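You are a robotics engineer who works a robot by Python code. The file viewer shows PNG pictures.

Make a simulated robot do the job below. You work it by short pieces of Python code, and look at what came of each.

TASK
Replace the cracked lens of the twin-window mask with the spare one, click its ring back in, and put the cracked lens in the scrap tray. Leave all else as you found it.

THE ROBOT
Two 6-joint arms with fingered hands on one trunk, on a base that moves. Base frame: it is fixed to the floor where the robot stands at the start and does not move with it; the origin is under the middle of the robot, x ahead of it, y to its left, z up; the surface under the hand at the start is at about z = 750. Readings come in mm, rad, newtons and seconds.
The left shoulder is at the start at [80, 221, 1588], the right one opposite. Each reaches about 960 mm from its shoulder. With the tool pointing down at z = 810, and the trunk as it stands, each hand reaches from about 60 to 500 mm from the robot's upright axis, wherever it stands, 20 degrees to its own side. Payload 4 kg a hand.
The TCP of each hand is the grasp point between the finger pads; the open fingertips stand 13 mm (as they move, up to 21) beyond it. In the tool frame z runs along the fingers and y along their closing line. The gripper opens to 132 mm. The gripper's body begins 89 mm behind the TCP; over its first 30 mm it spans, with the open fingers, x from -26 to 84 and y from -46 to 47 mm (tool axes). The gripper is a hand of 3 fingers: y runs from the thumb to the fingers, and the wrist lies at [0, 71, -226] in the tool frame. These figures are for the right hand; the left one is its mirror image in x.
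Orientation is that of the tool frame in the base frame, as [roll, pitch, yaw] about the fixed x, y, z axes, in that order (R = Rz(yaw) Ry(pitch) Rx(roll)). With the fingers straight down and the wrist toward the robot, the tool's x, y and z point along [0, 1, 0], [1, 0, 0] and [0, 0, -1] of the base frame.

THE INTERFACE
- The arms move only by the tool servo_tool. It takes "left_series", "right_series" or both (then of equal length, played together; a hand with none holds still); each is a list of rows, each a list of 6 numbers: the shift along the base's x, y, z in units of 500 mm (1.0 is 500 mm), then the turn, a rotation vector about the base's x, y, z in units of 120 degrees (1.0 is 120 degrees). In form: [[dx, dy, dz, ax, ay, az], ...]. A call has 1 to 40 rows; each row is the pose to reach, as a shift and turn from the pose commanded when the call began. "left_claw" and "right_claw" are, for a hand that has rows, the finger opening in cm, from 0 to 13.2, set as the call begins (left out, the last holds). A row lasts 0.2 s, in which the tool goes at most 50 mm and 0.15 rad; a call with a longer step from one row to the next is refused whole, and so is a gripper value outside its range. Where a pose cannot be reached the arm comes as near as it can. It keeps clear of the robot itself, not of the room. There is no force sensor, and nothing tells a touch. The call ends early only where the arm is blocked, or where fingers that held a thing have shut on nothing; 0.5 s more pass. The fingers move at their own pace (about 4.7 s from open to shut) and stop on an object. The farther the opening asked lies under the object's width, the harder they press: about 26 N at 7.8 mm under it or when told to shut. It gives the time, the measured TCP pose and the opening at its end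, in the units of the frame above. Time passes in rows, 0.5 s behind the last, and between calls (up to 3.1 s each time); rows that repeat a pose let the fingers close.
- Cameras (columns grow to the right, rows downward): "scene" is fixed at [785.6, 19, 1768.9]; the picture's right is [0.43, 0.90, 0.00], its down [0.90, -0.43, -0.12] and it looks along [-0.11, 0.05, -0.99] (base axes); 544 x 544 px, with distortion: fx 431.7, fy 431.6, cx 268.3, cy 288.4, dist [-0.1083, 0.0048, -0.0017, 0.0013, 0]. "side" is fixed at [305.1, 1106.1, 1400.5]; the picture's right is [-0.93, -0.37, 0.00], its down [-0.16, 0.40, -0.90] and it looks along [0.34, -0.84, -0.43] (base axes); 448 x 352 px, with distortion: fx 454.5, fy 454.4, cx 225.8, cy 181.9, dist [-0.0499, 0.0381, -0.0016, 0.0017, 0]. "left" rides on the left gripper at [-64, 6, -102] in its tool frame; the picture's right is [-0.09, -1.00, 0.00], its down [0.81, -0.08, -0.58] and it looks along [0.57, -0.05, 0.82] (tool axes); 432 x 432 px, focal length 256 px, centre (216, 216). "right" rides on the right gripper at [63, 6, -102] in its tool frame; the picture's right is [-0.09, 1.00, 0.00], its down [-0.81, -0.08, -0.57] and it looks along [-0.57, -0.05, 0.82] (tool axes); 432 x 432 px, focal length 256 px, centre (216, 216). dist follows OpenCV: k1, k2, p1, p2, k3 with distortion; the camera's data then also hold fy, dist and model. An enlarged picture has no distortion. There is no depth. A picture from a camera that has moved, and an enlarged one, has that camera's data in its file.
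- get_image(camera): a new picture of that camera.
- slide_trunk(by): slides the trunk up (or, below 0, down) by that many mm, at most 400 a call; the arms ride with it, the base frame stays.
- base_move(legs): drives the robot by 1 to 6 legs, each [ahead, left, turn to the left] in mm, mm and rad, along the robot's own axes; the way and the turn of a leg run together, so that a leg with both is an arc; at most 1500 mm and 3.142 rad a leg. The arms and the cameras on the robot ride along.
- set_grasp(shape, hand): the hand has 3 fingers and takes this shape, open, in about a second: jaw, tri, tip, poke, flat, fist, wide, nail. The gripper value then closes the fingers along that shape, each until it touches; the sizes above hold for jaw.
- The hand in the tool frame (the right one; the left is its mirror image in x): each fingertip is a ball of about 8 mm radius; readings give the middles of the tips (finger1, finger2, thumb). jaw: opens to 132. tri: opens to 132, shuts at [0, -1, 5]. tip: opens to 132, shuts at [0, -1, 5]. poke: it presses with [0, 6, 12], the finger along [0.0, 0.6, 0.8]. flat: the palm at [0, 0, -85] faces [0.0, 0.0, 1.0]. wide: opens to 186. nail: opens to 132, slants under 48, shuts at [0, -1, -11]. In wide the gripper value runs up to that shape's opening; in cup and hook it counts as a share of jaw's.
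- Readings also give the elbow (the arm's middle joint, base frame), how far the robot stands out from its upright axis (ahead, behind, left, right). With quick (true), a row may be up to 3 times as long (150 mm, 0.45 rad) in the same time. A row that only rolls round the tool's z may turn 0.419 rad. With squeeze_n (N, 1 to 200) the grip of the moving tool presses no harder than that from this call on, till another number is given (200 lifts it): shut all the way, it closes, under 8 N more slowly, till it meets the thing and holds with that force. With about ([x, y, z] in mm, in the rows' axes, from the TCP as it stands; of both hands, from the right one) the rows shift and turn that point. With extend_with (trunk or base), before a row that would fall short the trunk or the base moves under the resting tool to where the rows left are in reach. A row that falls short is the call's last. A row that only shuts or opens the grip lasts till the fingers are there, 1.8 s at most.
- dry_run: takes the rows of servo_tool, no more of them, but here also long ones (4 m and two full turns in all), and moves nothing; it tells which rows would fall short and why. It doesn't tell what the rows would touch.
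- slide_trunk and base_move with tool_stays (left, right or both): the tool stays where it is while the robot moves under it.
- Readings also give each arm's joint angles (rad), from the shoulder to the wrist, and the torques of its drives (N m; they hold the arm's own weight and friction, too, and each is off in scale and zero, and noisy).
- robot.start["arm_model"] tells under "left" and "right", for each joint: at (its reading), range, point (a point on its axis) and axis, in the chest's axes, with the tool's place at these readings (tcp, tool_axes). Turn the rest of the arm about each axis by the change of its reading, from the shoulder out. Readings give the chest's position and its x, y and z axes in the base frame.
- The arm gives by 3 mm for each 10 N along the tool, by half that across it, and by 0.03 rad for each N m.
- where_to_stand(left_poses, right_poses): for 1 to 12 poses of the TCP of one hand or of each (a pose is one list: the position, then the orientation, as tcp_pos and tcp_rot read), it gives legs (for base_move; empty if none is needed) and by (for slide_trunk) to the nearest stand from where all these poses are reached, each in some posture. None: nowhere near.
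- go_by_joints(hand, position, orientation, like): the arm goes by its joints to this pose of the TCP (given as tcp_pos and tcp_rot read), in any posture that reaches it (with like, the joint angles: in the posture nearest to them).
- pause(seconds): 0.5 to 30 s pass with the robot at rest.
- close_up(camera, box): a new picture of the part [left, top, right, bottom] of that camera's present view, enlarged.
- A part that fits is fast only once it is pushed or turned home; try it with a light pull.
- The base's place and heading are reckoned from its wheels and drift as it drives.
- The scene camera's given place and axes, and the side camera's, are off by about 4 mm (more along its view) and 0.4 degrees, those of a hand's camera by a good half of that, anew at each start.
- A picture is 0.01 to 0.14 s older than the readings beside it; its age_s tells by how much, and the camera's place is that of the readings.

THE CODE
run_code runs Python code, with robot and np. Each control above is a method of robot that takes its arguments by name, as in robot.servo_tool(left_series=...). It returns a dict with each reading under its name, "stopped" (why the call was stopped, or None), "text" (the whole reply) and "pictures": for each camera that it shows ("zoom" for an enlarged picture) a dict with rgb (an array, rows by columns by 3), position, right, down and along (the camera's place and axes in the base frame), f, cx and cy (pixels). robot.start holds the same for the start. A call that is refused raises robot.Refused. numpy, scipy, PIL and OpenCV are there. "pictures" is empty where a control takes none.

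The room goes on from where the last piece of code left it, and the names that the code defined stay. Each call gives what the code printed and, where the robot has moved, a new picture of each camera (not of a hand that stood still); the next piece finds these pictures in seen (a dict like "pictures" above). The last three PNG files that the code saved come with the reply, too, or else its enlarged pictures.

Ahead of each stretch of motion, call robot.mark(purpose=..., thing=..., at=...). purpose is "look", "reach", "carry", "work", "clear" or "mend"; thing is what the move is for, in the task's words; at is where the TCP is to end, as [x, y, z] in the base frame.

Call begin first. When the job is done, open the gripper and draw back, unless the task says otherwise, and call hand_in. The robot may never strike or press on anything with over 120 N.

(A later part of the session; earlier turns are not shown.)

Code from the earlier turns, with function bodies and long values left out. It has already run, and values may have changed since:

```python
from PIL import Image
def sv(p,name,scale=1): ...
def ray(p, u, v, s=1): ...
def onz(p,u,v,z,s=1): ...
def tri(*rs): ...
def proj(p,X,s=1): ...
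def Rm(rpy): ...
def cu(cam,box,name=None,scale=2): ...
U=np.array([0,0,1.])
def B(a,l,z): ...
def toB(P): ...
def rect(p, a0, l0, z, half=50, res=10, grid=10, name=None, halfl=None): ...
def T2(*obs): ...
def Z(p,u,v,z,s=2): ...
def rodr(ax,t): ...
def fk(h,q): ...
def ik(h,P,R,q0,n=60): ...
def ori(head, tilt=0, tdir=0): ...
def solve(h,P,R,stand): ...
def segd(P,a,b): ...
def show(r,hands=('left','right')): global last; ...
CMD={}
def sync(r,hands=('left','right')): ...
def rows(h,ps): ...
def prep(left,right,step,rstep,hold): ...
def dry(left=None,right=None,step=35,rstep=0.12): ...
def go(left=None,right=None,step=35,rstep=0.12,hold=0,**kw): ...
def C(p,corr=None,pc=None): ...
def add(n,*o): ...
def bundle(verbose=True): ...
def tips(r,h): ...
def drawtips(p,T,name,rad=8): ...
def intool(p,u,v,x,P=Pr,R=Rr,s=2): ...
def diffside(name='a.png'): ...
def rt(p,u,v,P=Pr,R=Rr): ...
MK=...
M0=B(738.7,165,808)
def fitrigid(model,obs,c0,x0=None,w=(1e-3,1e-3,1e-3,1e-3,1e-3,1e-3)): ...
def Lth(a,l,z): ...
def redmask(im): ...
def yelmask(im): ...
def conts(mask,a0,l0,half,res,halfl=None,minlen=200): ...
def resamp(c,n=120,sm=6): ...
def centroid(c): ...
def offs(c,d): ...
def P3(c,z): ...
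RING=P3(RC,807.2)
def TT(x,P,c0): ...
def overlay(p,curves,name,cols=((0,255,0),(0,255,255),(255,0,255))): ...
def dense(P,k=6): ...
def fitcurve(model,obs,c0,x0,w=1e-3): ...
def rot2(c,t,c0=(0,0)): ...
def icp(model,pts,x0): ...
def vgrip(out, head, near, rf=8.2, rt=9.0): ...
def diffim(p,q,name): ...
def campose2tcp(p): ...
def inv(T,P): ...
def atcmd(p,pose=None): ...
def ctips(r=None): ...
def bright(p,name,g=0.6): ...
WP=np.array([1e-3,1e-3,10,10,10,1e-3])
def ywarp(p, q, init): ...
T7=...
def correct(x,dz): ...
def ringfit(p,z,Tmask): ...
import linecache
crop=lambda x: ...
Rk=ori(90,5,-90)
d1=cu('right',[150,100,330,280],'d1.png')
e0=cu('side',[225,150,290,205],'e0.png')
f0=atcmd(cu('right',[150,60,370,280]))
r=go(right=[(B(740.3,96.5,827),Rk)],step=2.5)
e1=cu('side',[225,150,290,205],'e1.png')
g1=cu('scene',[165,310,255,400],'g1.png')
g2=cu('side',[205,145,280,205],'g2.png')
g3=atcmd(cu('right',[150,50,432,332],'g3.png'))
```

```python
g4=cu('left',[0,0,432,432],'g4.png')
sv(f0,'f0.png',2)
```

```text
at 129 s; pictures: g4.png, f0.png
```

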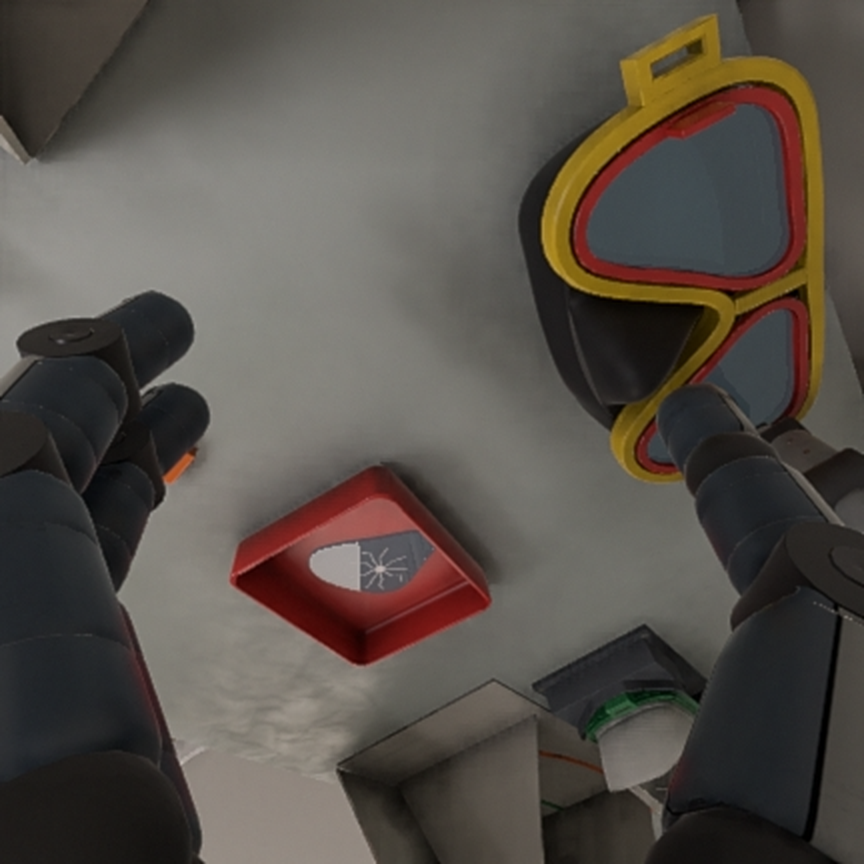

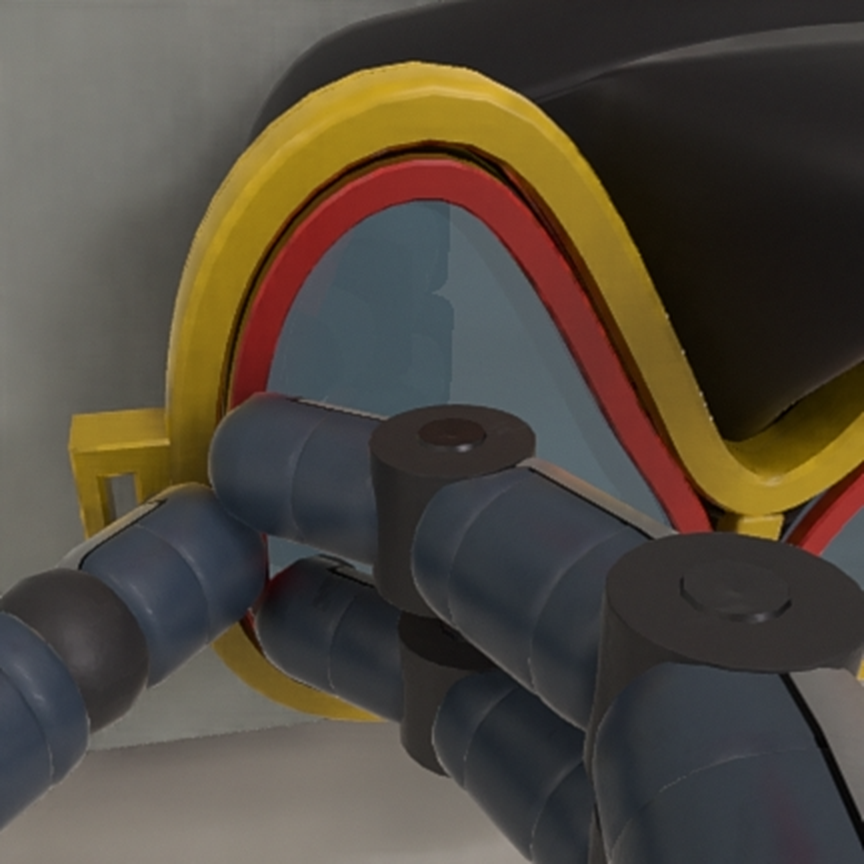

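```python
obs=[('bk1',g1,945,619),('bk2',g1,920,749),('tabg1',g1,822,624),('tabg2',g1,806,709),('br1',g1,417,624),
('tabg1',g2,217,308),('tabg2',g2,188,287),('bk3',g2,728,209),('bk1',g2,155,373),('bk3',g3,72,361)]
T8=fitrigid(MK,obs,M0,x0=[20,0,2,0,0,-15])
for k in ('bk1','bk2','bk3','bk4','tabc1','tabc2','tabg1','br1'): print(k,toB(T8(MK[k])),toB(T7(MK[k])))
overlay(g2,[T8(RING)],'g2.png');overlay(g1,[T8(RING)],'g1.png');overlay(g3,[T8(RING)],'g3.png')
```

```text
shift [19.73  1.43  1.84] rot [ -1.5    1.03 -13.67] res [0.31 0.13 0.49 0.61 0.44 0.1  0.19 0.51 0.78 0.8 ]
bk1 [769.25 258.24 806.16] [728.88 257.02 806.74]
bk2 [792.27 252.81 806.37] [752.52 257.21 807.3 ]
bk3 [725.31  79.91 811.96] [728.63  73.26 807.37]
bk4 [748.22  74.39 812.68] [752.19  73.34 808.44]
tabc1 [734.65 100.08 821.98] [732.75  94.78 818.06]
tabc2 [749.76  96.52 822.3 ] [748.27  94.91 818.61]
tabg1 [768.45 236.97 818.22] [732.99 235.84 818.27]
br1 [764.96 161.2  810.42] [747.78 161.66 808.6 ]
at 129 s; pictures: g2.png, g1.png, g3.png
```

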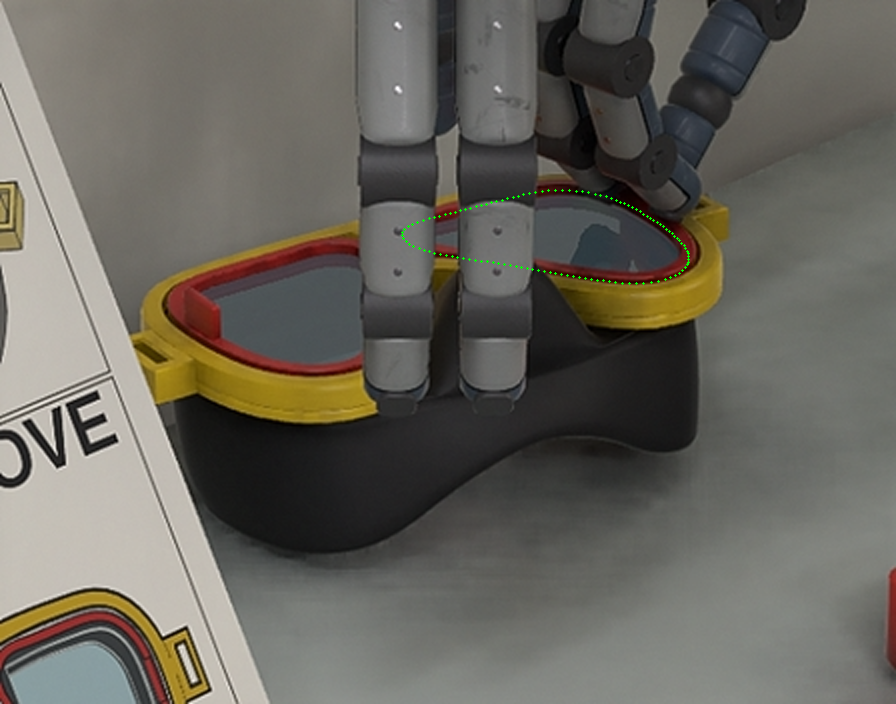

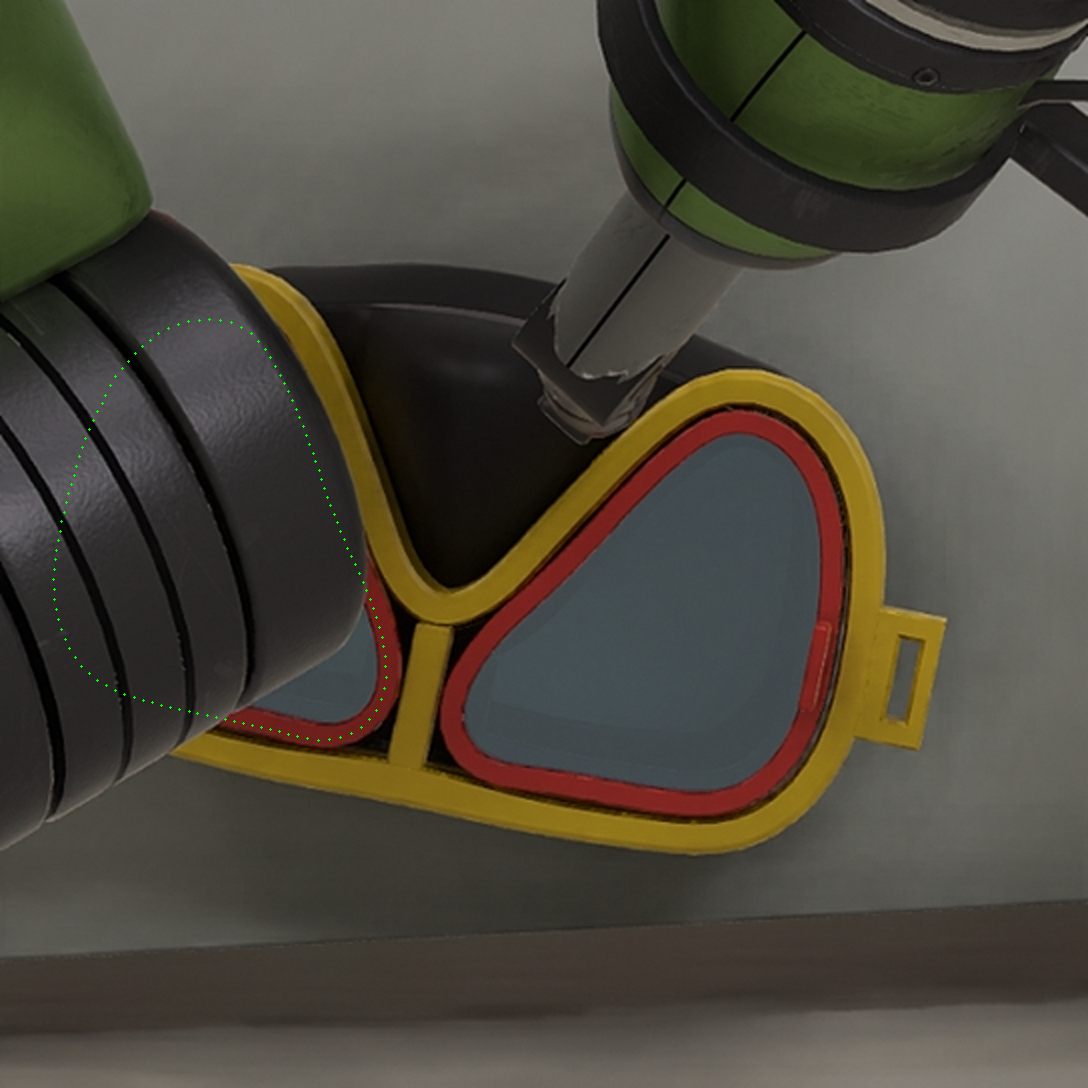

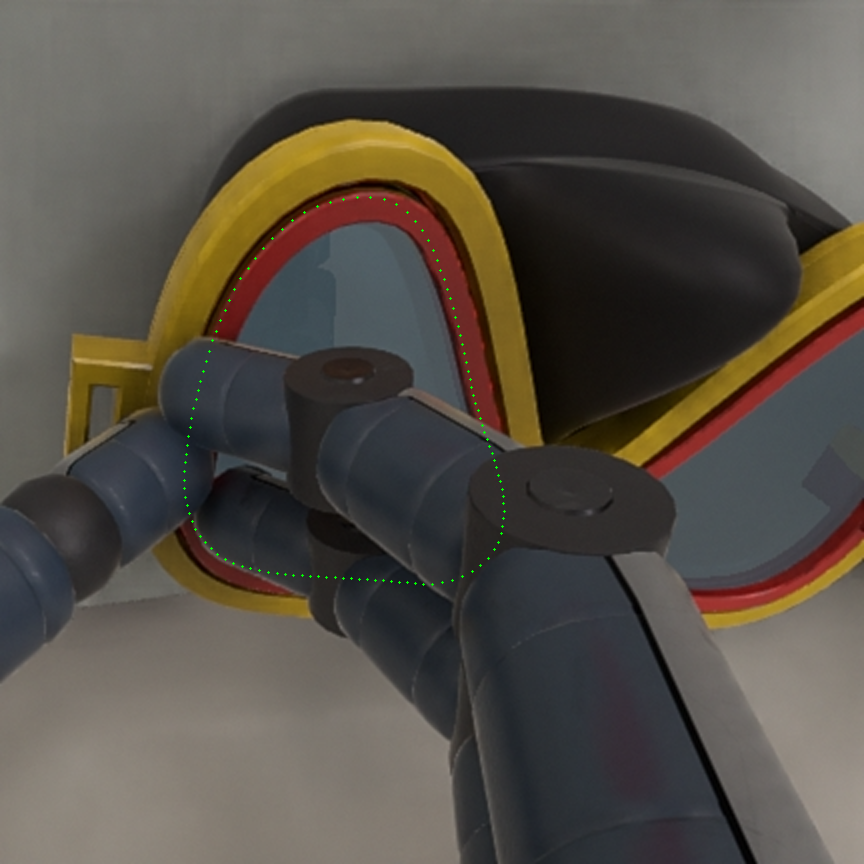

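```python
R9=rodr(U,np.radians(14.5))@Rk
robot.mark(purpose='mend',thing='twin-window mask',at=B(737.9,93,822.3).tolist())
r=go(right=[(B(737.9,94.2,826.5),R9)],rstep=.055)
h1=cu('scene',[165,310,255,400],'g1.png')
h2=cu('side',[205,145,280,205],'g2.png')
h3=atcmd(cu('right',[150,50,432,332],'g3.png'))
```

```text
stopped: None t 130.8 base [212.8, 89.6, -0.182] chest [216.0, 86.3, 1502.4]
right B [737.43  94.82 826.7 ] head 104.8 z [-0.024, 0.085, -0.996] w 0.2 jaw [[11.9, 3.6, 3.9], [-11.8, 5.8, 4.0], [0.1, -5.8, 2.3]]
   q [-0.18, 0.283, 0.0, 1.124, -0.606, -1.511, -1.367] tq [0.55, 13.2, 0.91, 6.56, -0.7, -0.12, -0.11]
   err right [-0.47  0.62  0.2 ] [0.06 0.07 0.26]
at 131 s; pictures: scene, right, side, g1.png, g2.png, g3.png
```

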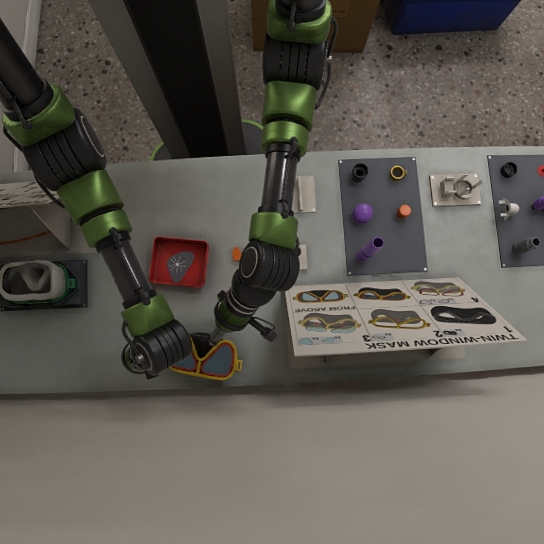

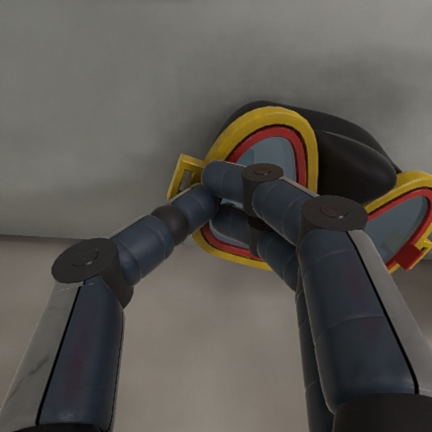

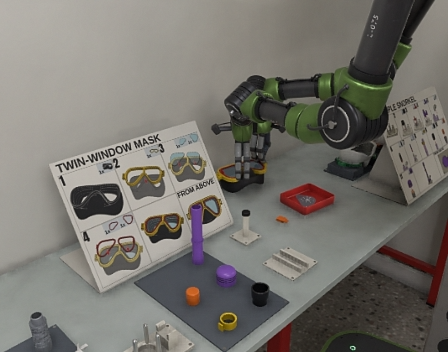

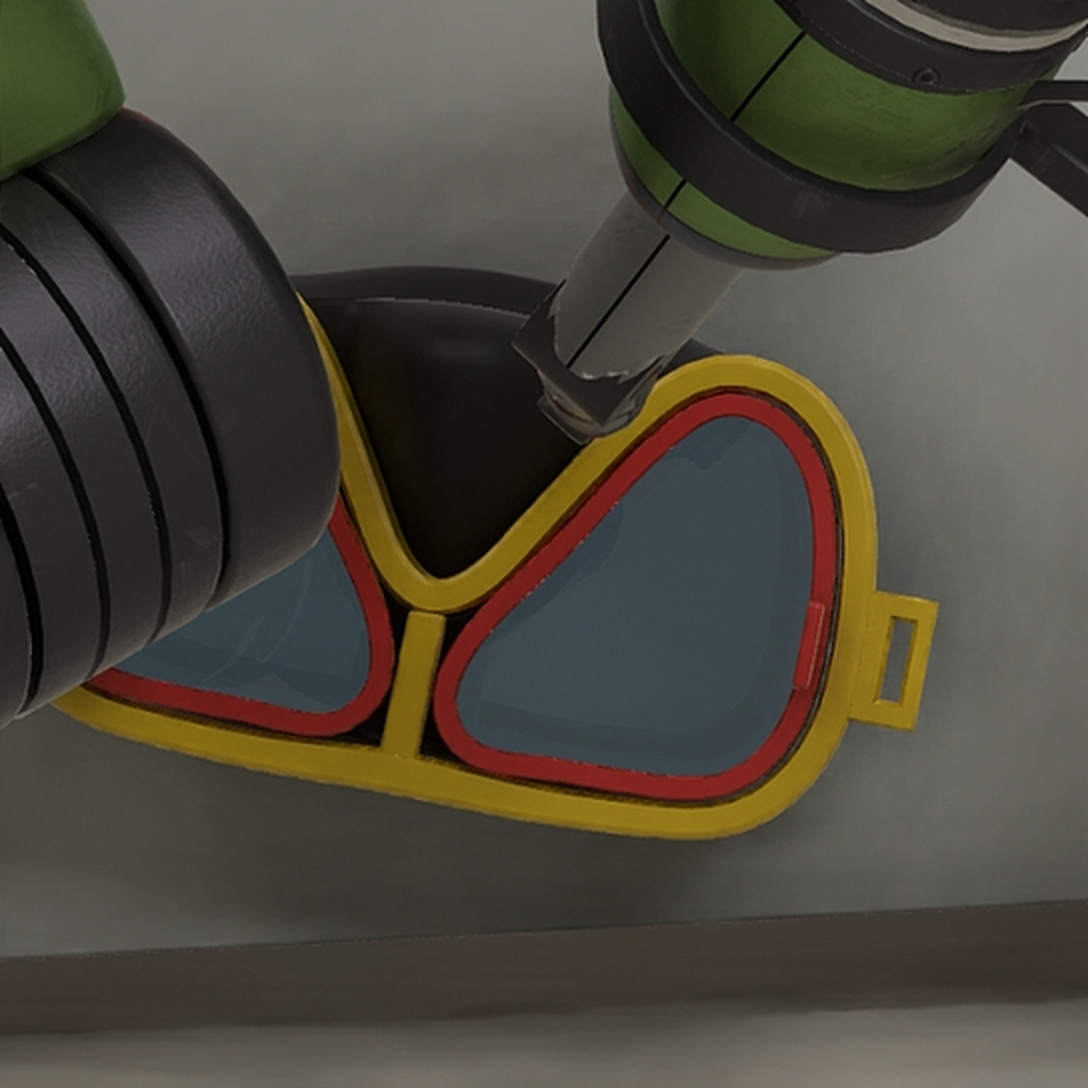

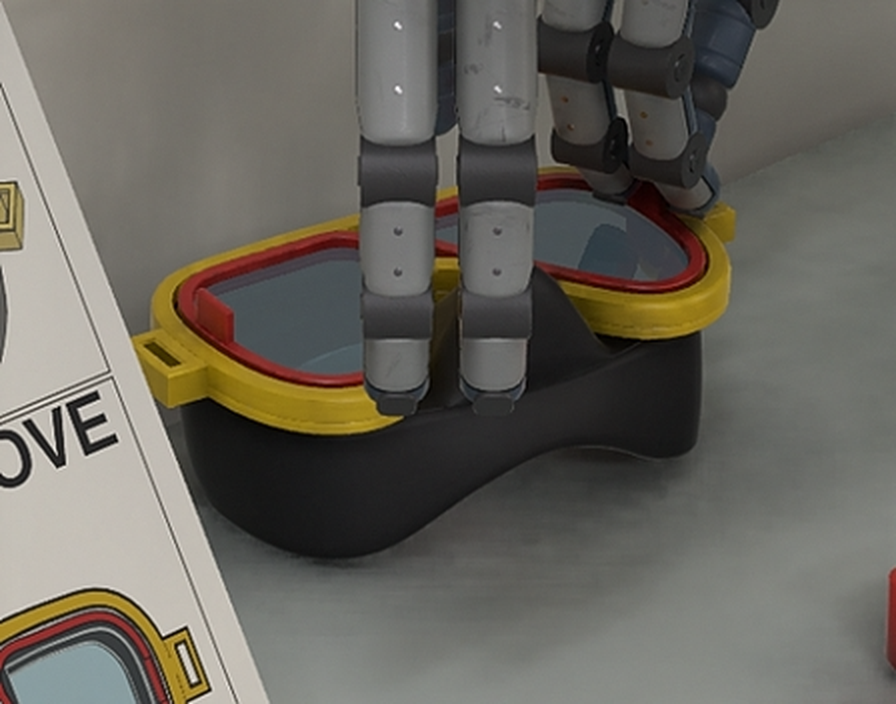

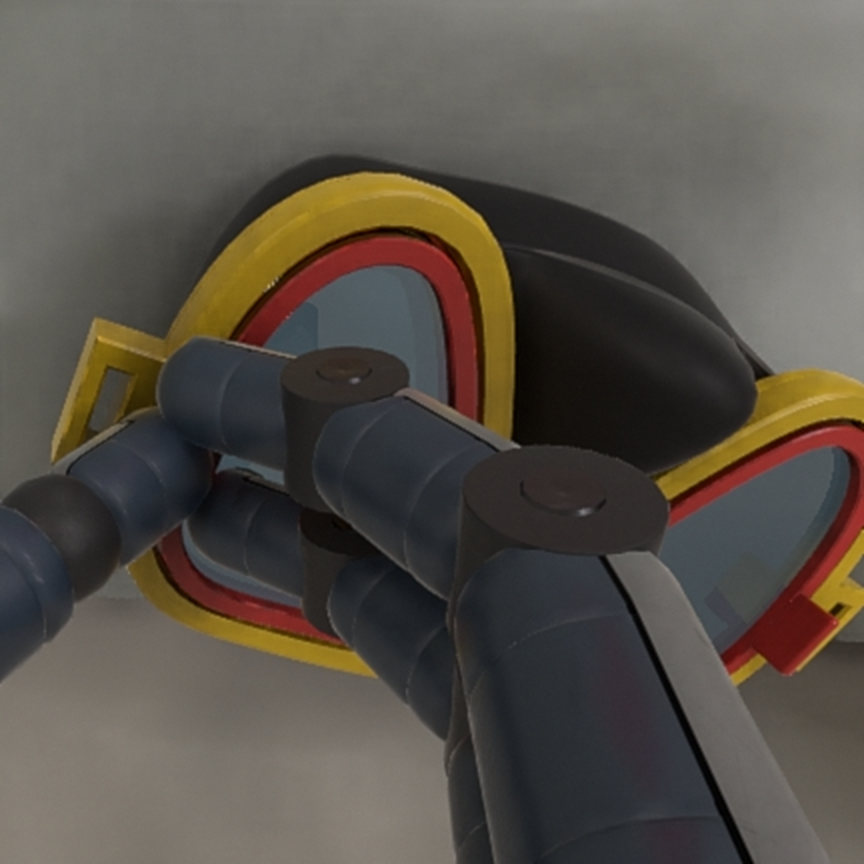

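```python
obs=[('bk1',h1,938,602),('bk2',h1,914,729),('tabg1',h1,815,602),('tabg2',h1,800,687),('br1',h1,411,612),
('tabg1',h2,228,314),('tabg2',h2,199,288),('bk3',h2,735,213),('bk1',h2,167,379),('bk3',h3,97,338)]
T9=fitrigid(MK,obs,M0,x0=[20,0,2,0,0,-15])
print(toB(T9(MK['tabc1'])),toB(T9(MK['tabc2'])))
robot.mark(purpose='carry',thing='twin-window mask',at=B(738.5,93,822.3).tolist())
r=go(right=[(B(738.5,92.8,822.4),R9)],step=2.4)
i0=cu('side',[205,145,280,205],'g2.png')
P,R=CMD['right']
robot.mark(purpose='clear',thing='ring of the new lens',at=(P+U*60).tolist())
r=go(right=[(P+U*.3,None),(P+U*1,None),(P+U*2,None),(P+U*3.5,None)],right_claw=1.6)
i1=cu('side',[205,145,280,205],'g1.png')
i3=atcmd(cu('right',[150,50,432,332],'g3.png'))
```

```text
shift [17.32  0.23  1.54] rot [ -1.86  -3.16 -13.01] res [0.15 0.39 0.72 0.72 0.45 0.6  0.26 0.36 0.74 0.45]
[732.23  98.76 820.98] [747.32  95.4  822.42]
stopped: None t 131.7 base [212.8, 89.6, -0.182] chest [215.8, 86.3, 1502.4]
right B [738.83  93.03 822.1 ] head 104.9 z [-0.024, 0.085, -0.996] w 0.2 jaw [[11.9, 3.6, 3.9], [-11.8, 5.8, 4.0], [0.1, -5.8, 2.3]]
   q [-0.176, 0.286, 0.0, 1.107, -0.607, -1.497, -1.361] tq [0.72, 14.18, 0.69, 6.53, -0.5, -0.03, -0.01]
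   err right [ 0.33  0.23 -0.3 ] [0.06 0.07 0.37]
stopped: None t 133.7 base [212.8, 89.6, -0.182] chest [215.9, 86.3, 1502.4]
right B [737.44  94.29 825.9 ] head 104.8 z [-0.022, 0.086, -0.996] w 16.2 jaw [[11.4, 15.5, 4.6], [-11.4, 16.2, 5.3], [-0.3, -16.1, 3.6]]
   q [-0.176, 0.284, 0.0, 1.121, -0.607, -1.506, -1.367] tq [1.06, 12.64, 0.44, 6.96, -0.58, -0.32, -0.15]
   err right [-1.06  1.49  0.  ] [ 0.09 -0.04  0.32]
at 134 s; pictures: scene, right, side, g2.png, g1.png, g3.png
```

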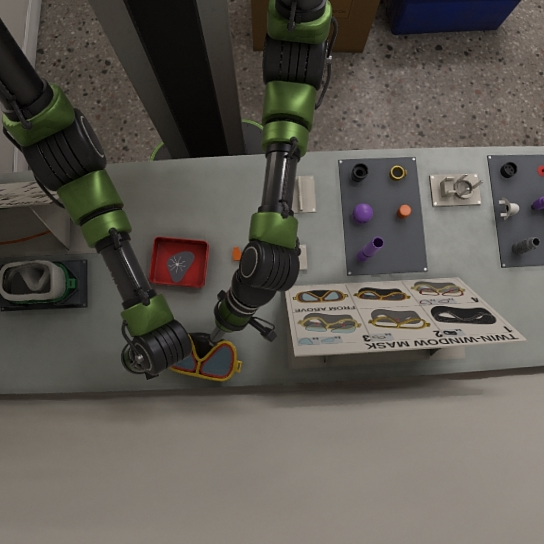

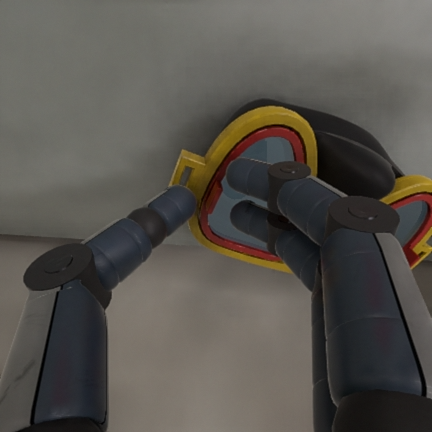

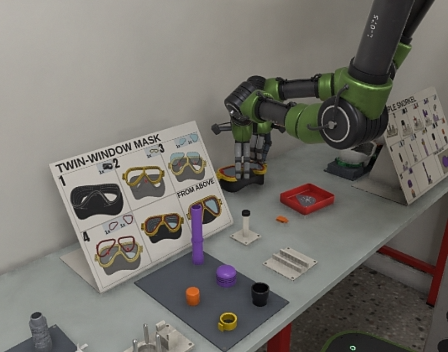

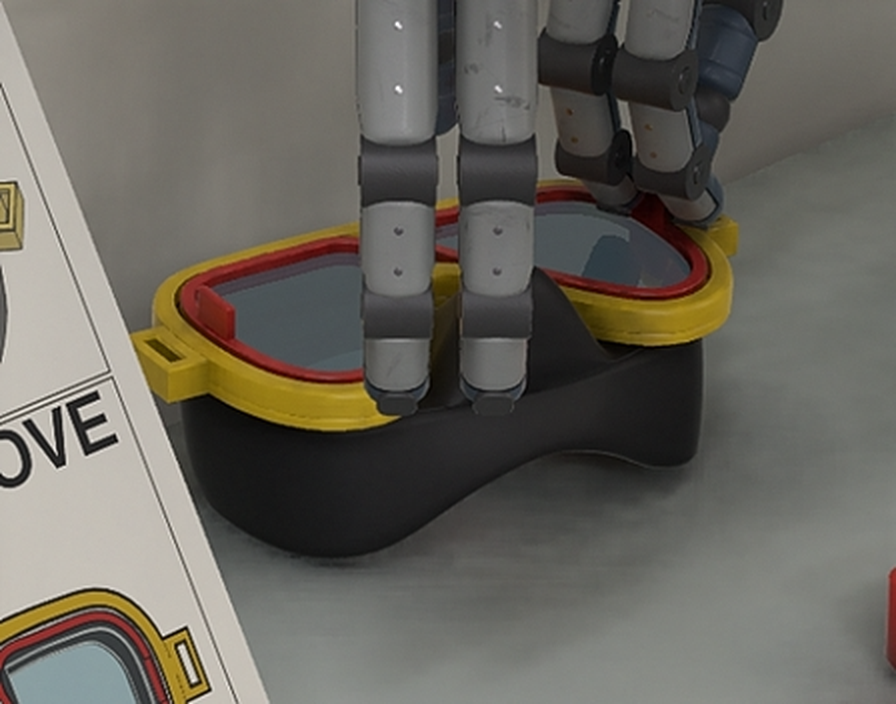

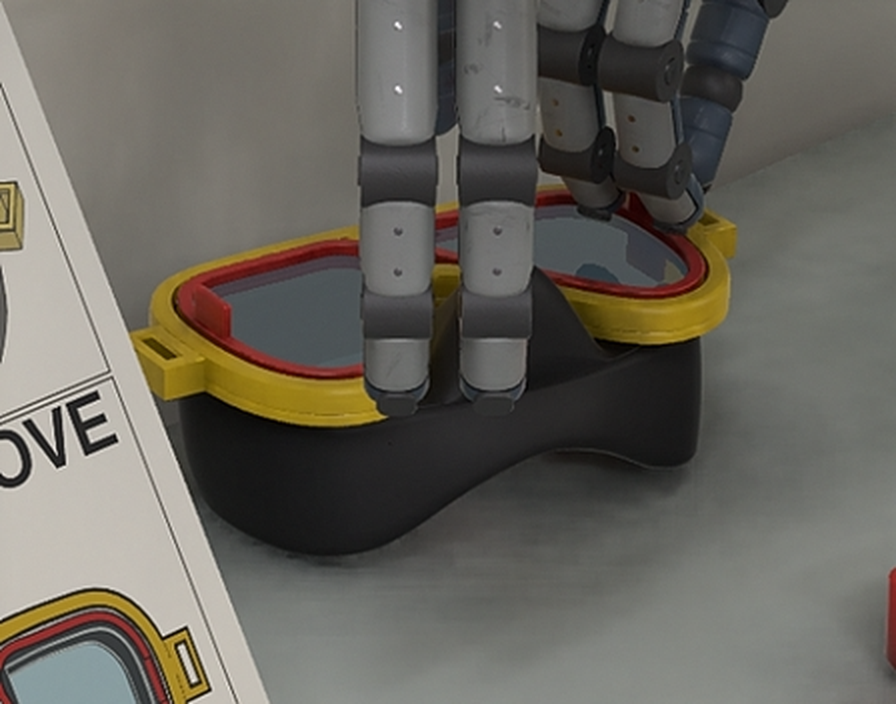

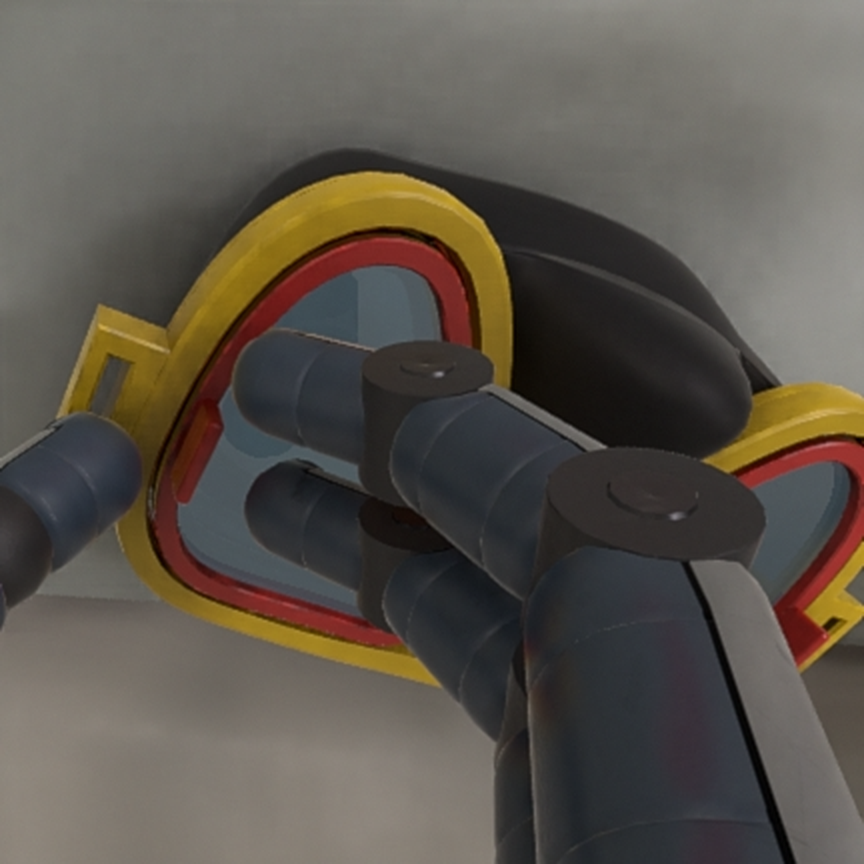

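```python
print(toB(np.array(r['right_elbow'])) if 'right_elbow' in r else [k for k in r if 'elbow' in k])
wr=[(B(738.5,91,850),None),(B(715,70,905),None),(B(665,45,945),None)]
PL=CMD['left'][0]
wl=[(PL+B(-10,2,18),None),(B(630,262,930),None),(B(595,270,950),None)]
t=dry(wl,wr)
if t.startswith('every row'):
    robot.mark(purpose='clear',thing='twin-window mask',at=B(665,45,945).tolist())
    r=go(wl,wr,right_claw=6,squeeze_n=200)
    j1=cu('scene',[160,305,250,395],'g1.png')
    j2=cu('side',[212,152,277,203],'g2.png')
    j3=cu('scene',[140,220,320,330],'g3.png')
```

```text
[ 418.69   15.91 1150.2 ]
every row is in reach
left fingertips at the last pose, as now bent (base frame): [[641.0, 81.0, 936.0], [618.0, 72.0, 936.0], [677.0, -40.0, 954.0]]
right fingertips at the last pose, as now bent (base frame): [[621.0, -198.0, 941.0], [645.0, -200.0, 942.0], [629.0, -230.0, 940.0]]
stopped: None t 136.2 base [212.8, 89.6, -0.182] chest [214.5, 88.7, 1501.9]
left B [593.04 271.05 950.7 ] head 134.9 z [0.094, -0.101, -0.99] w 111.6 jaw [[-12.4, 62.8, 4.5], [12.0, 62.8, 4.8], [0.2, -64.6, 3.9]]
   q [-0.372, -0.126, 0.0, 1.922, 0.51, -1.119, 2.452] tq [0.46, 5.72, 0.64, 7.77, 0.25, 0.34, 0.06]
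right B [664.16  45.31 946.  ] head 104.8 z [-0.022, 0.086, -0.996] w 59.1 jaw [[12.1, 38.5, 5.8], [-12.2, 36.7, 4.6], [0.4, -38.3, 4.2]]
   q [-0.133, 0.021, 0.0, 1.806, -0.632, -1.829, -1.651] tq [1.26, 8.43, 0.45, 6.99, -0.52, -0.02, -0.13]
   err left [-1.96  1.05  0.7 ] [-0.16  0.24 -0.09]
   err right [-0.84  0.31  1.  ] [ 0.09 -0.04  0.32]
at 136 s; pictures: scene, right, left, side, g1.png, g2.png, g3.png
```

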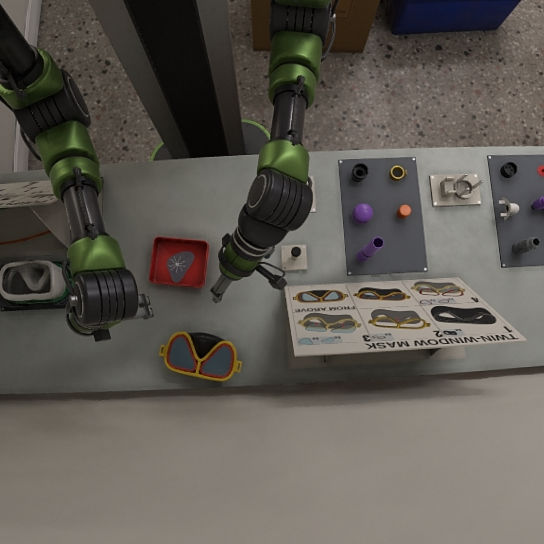

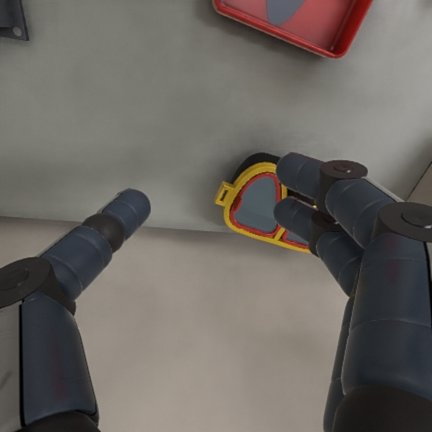

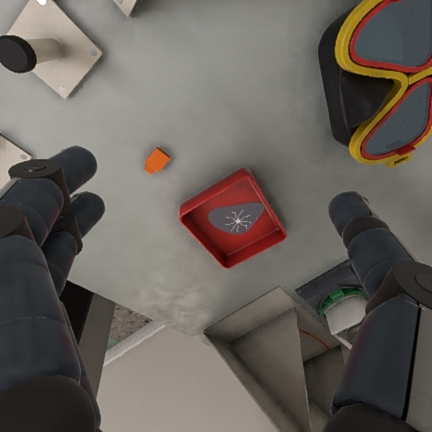

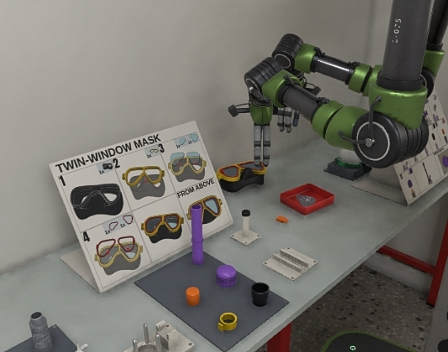

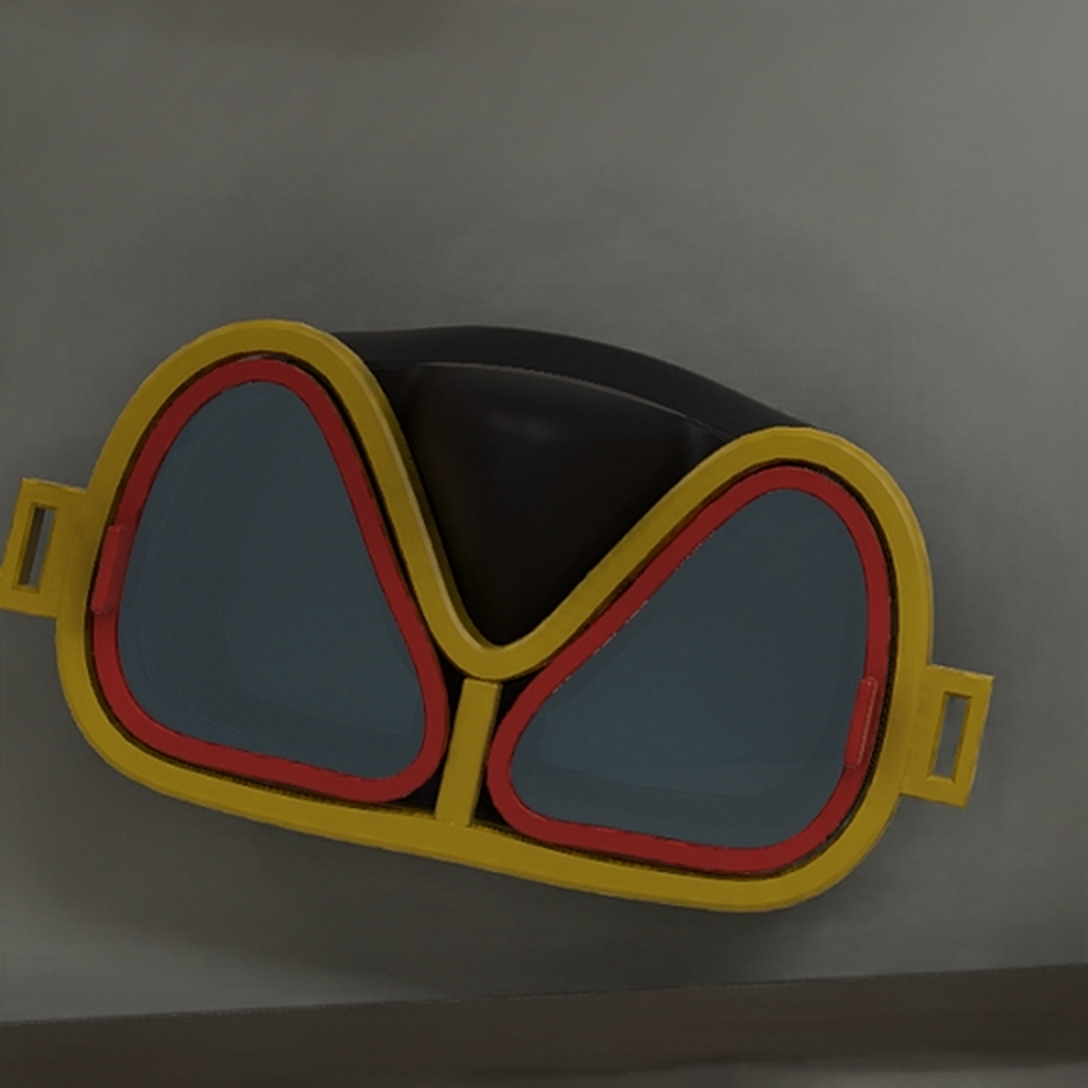

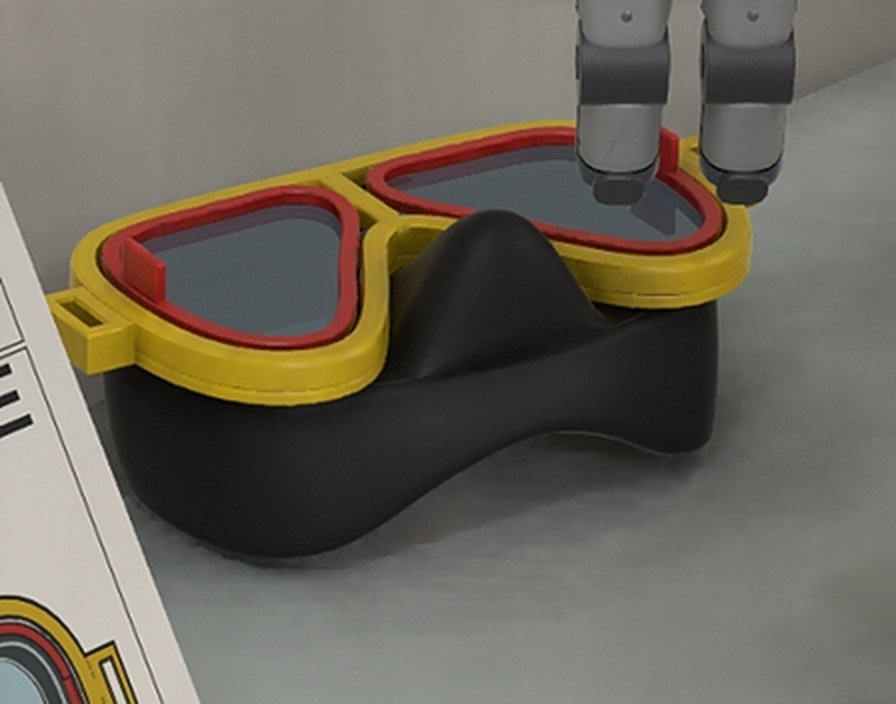

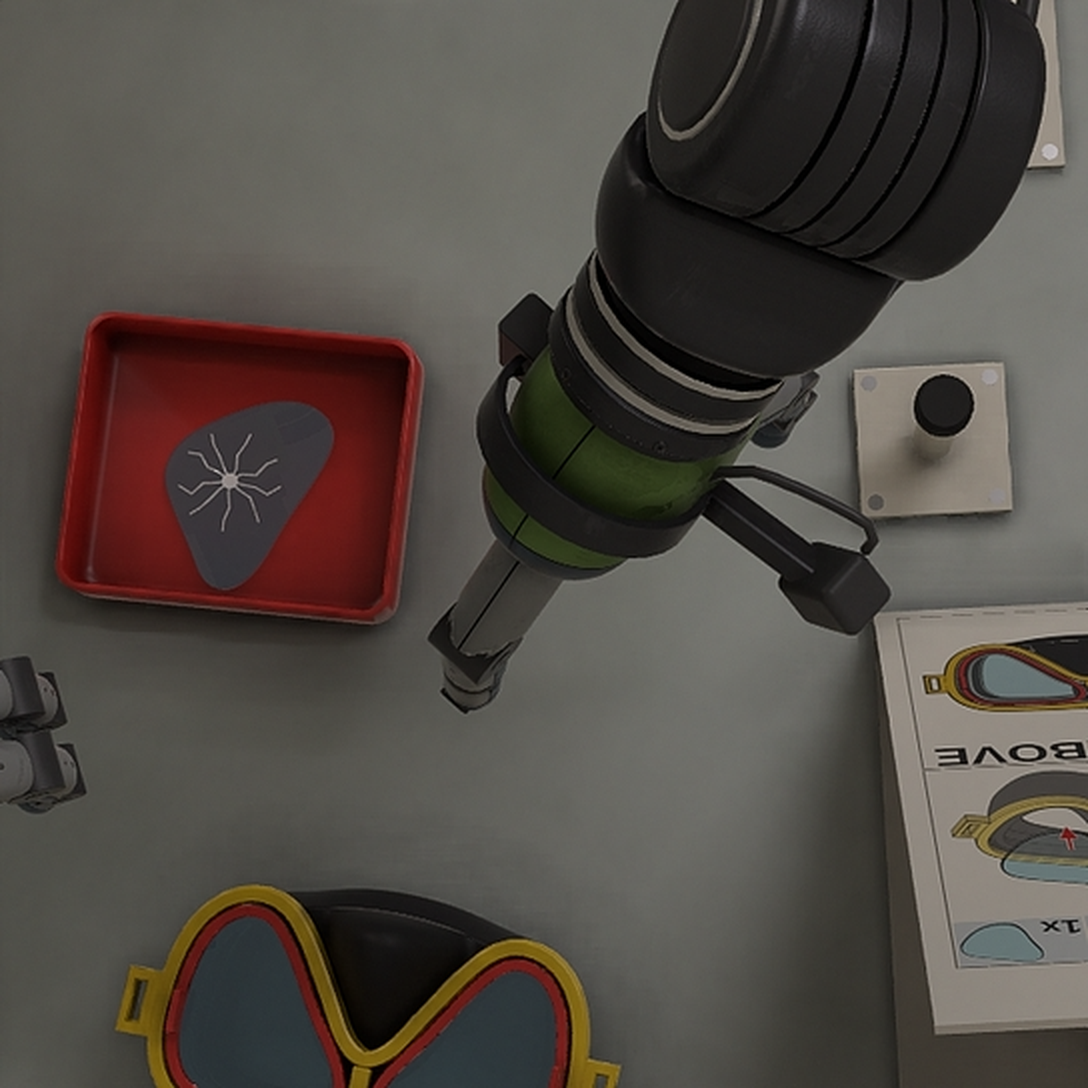

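```python
obs=[('bk1',j1,992,676),('bk2',j1,966,805),('br1',j1,466,680),('bk3',j1,22,478),('tabg1',j1,869,680),('tabg2',j1,852,765),('tabg1',j2,161,265),('tabg2',j2,127,238),('bk1',j2,88,339)]
TA=fitrigid(MK,obs,M0,x0=[18,0,0,0,0,-13],w=WP)
cv=[TA(RING),np.array([TA(MK[k]) for k in('tabc1','tabc2','tabg1','tabg2')])]
overlay(j2,cv,'g1.png')
o=[]
for c in('scene','side'):
    a=np.asarray(robot.start['pictures'][c]['rgb']).astype(float).mean(2);b=np.asarray(robot.get_image(camera=c)['pictures'][c]['rgb']).astype(float).mean(2)
    b*=np.median(a)/np.median(b)
    Image.fromarray(np.clip(np.dstack([a,b,b])*1.3,0,255).astype(np.uint8)).resize((a.shape[1]*2,a.shape[0]*2)).save(c+'_d.png')
```

```text
shift [18.14 -0.85 -0.  ] rot [ -0.     0.   -14.21] res [0.36 0.22 0.63 0.23 0.23 0.55 0.19 0.1  0.42]
at 136 s; pictures: g1.png, scene_d.png, side_d.png
```

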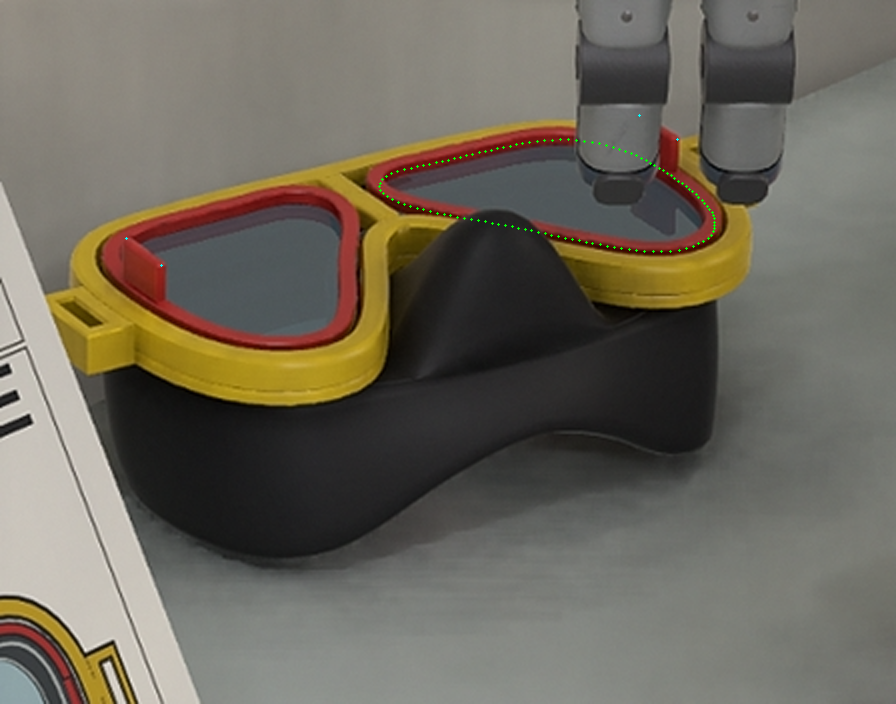

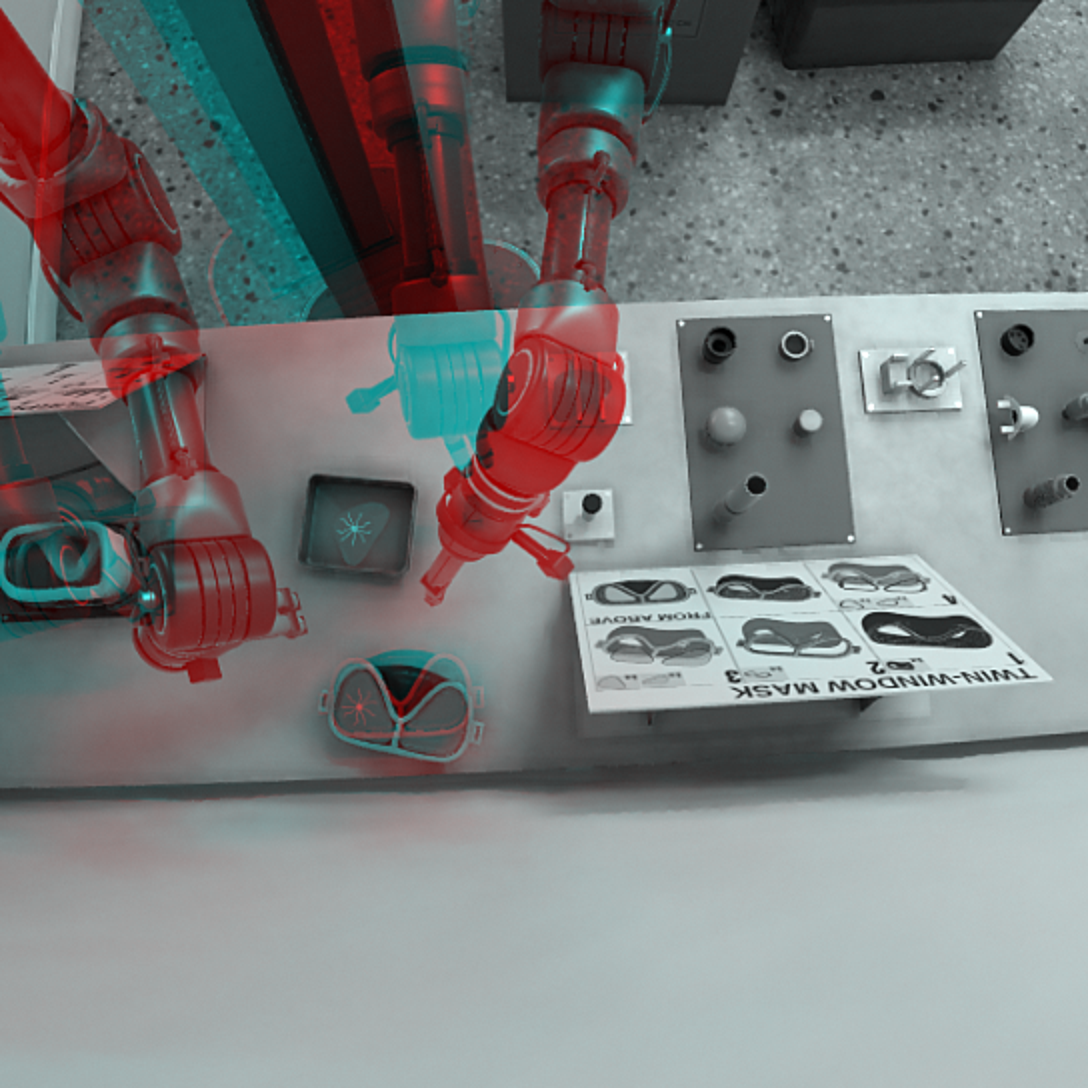

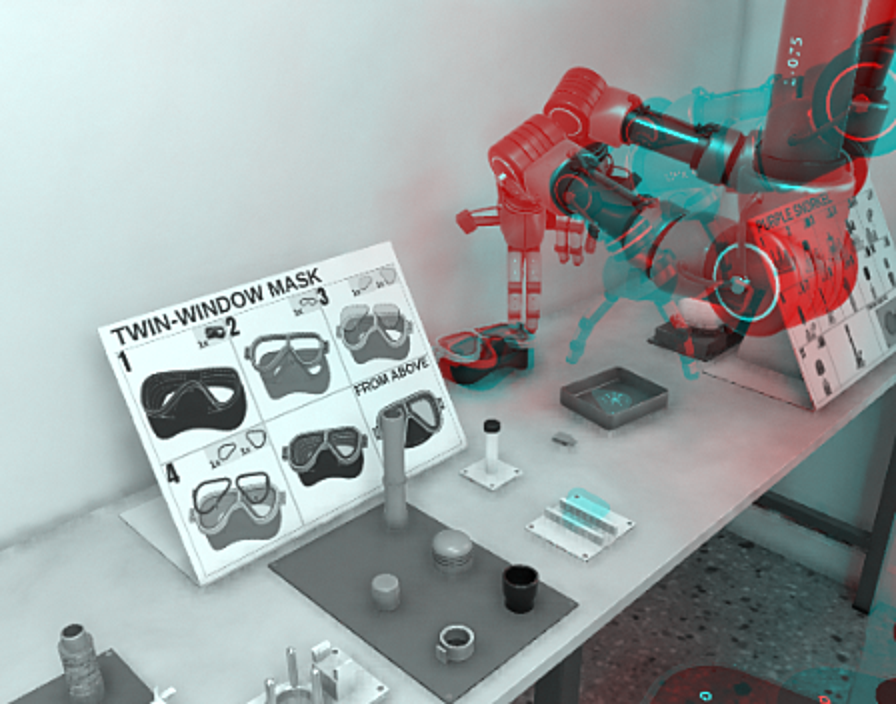

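Request:
hand_in()

```text
Handed in.
```

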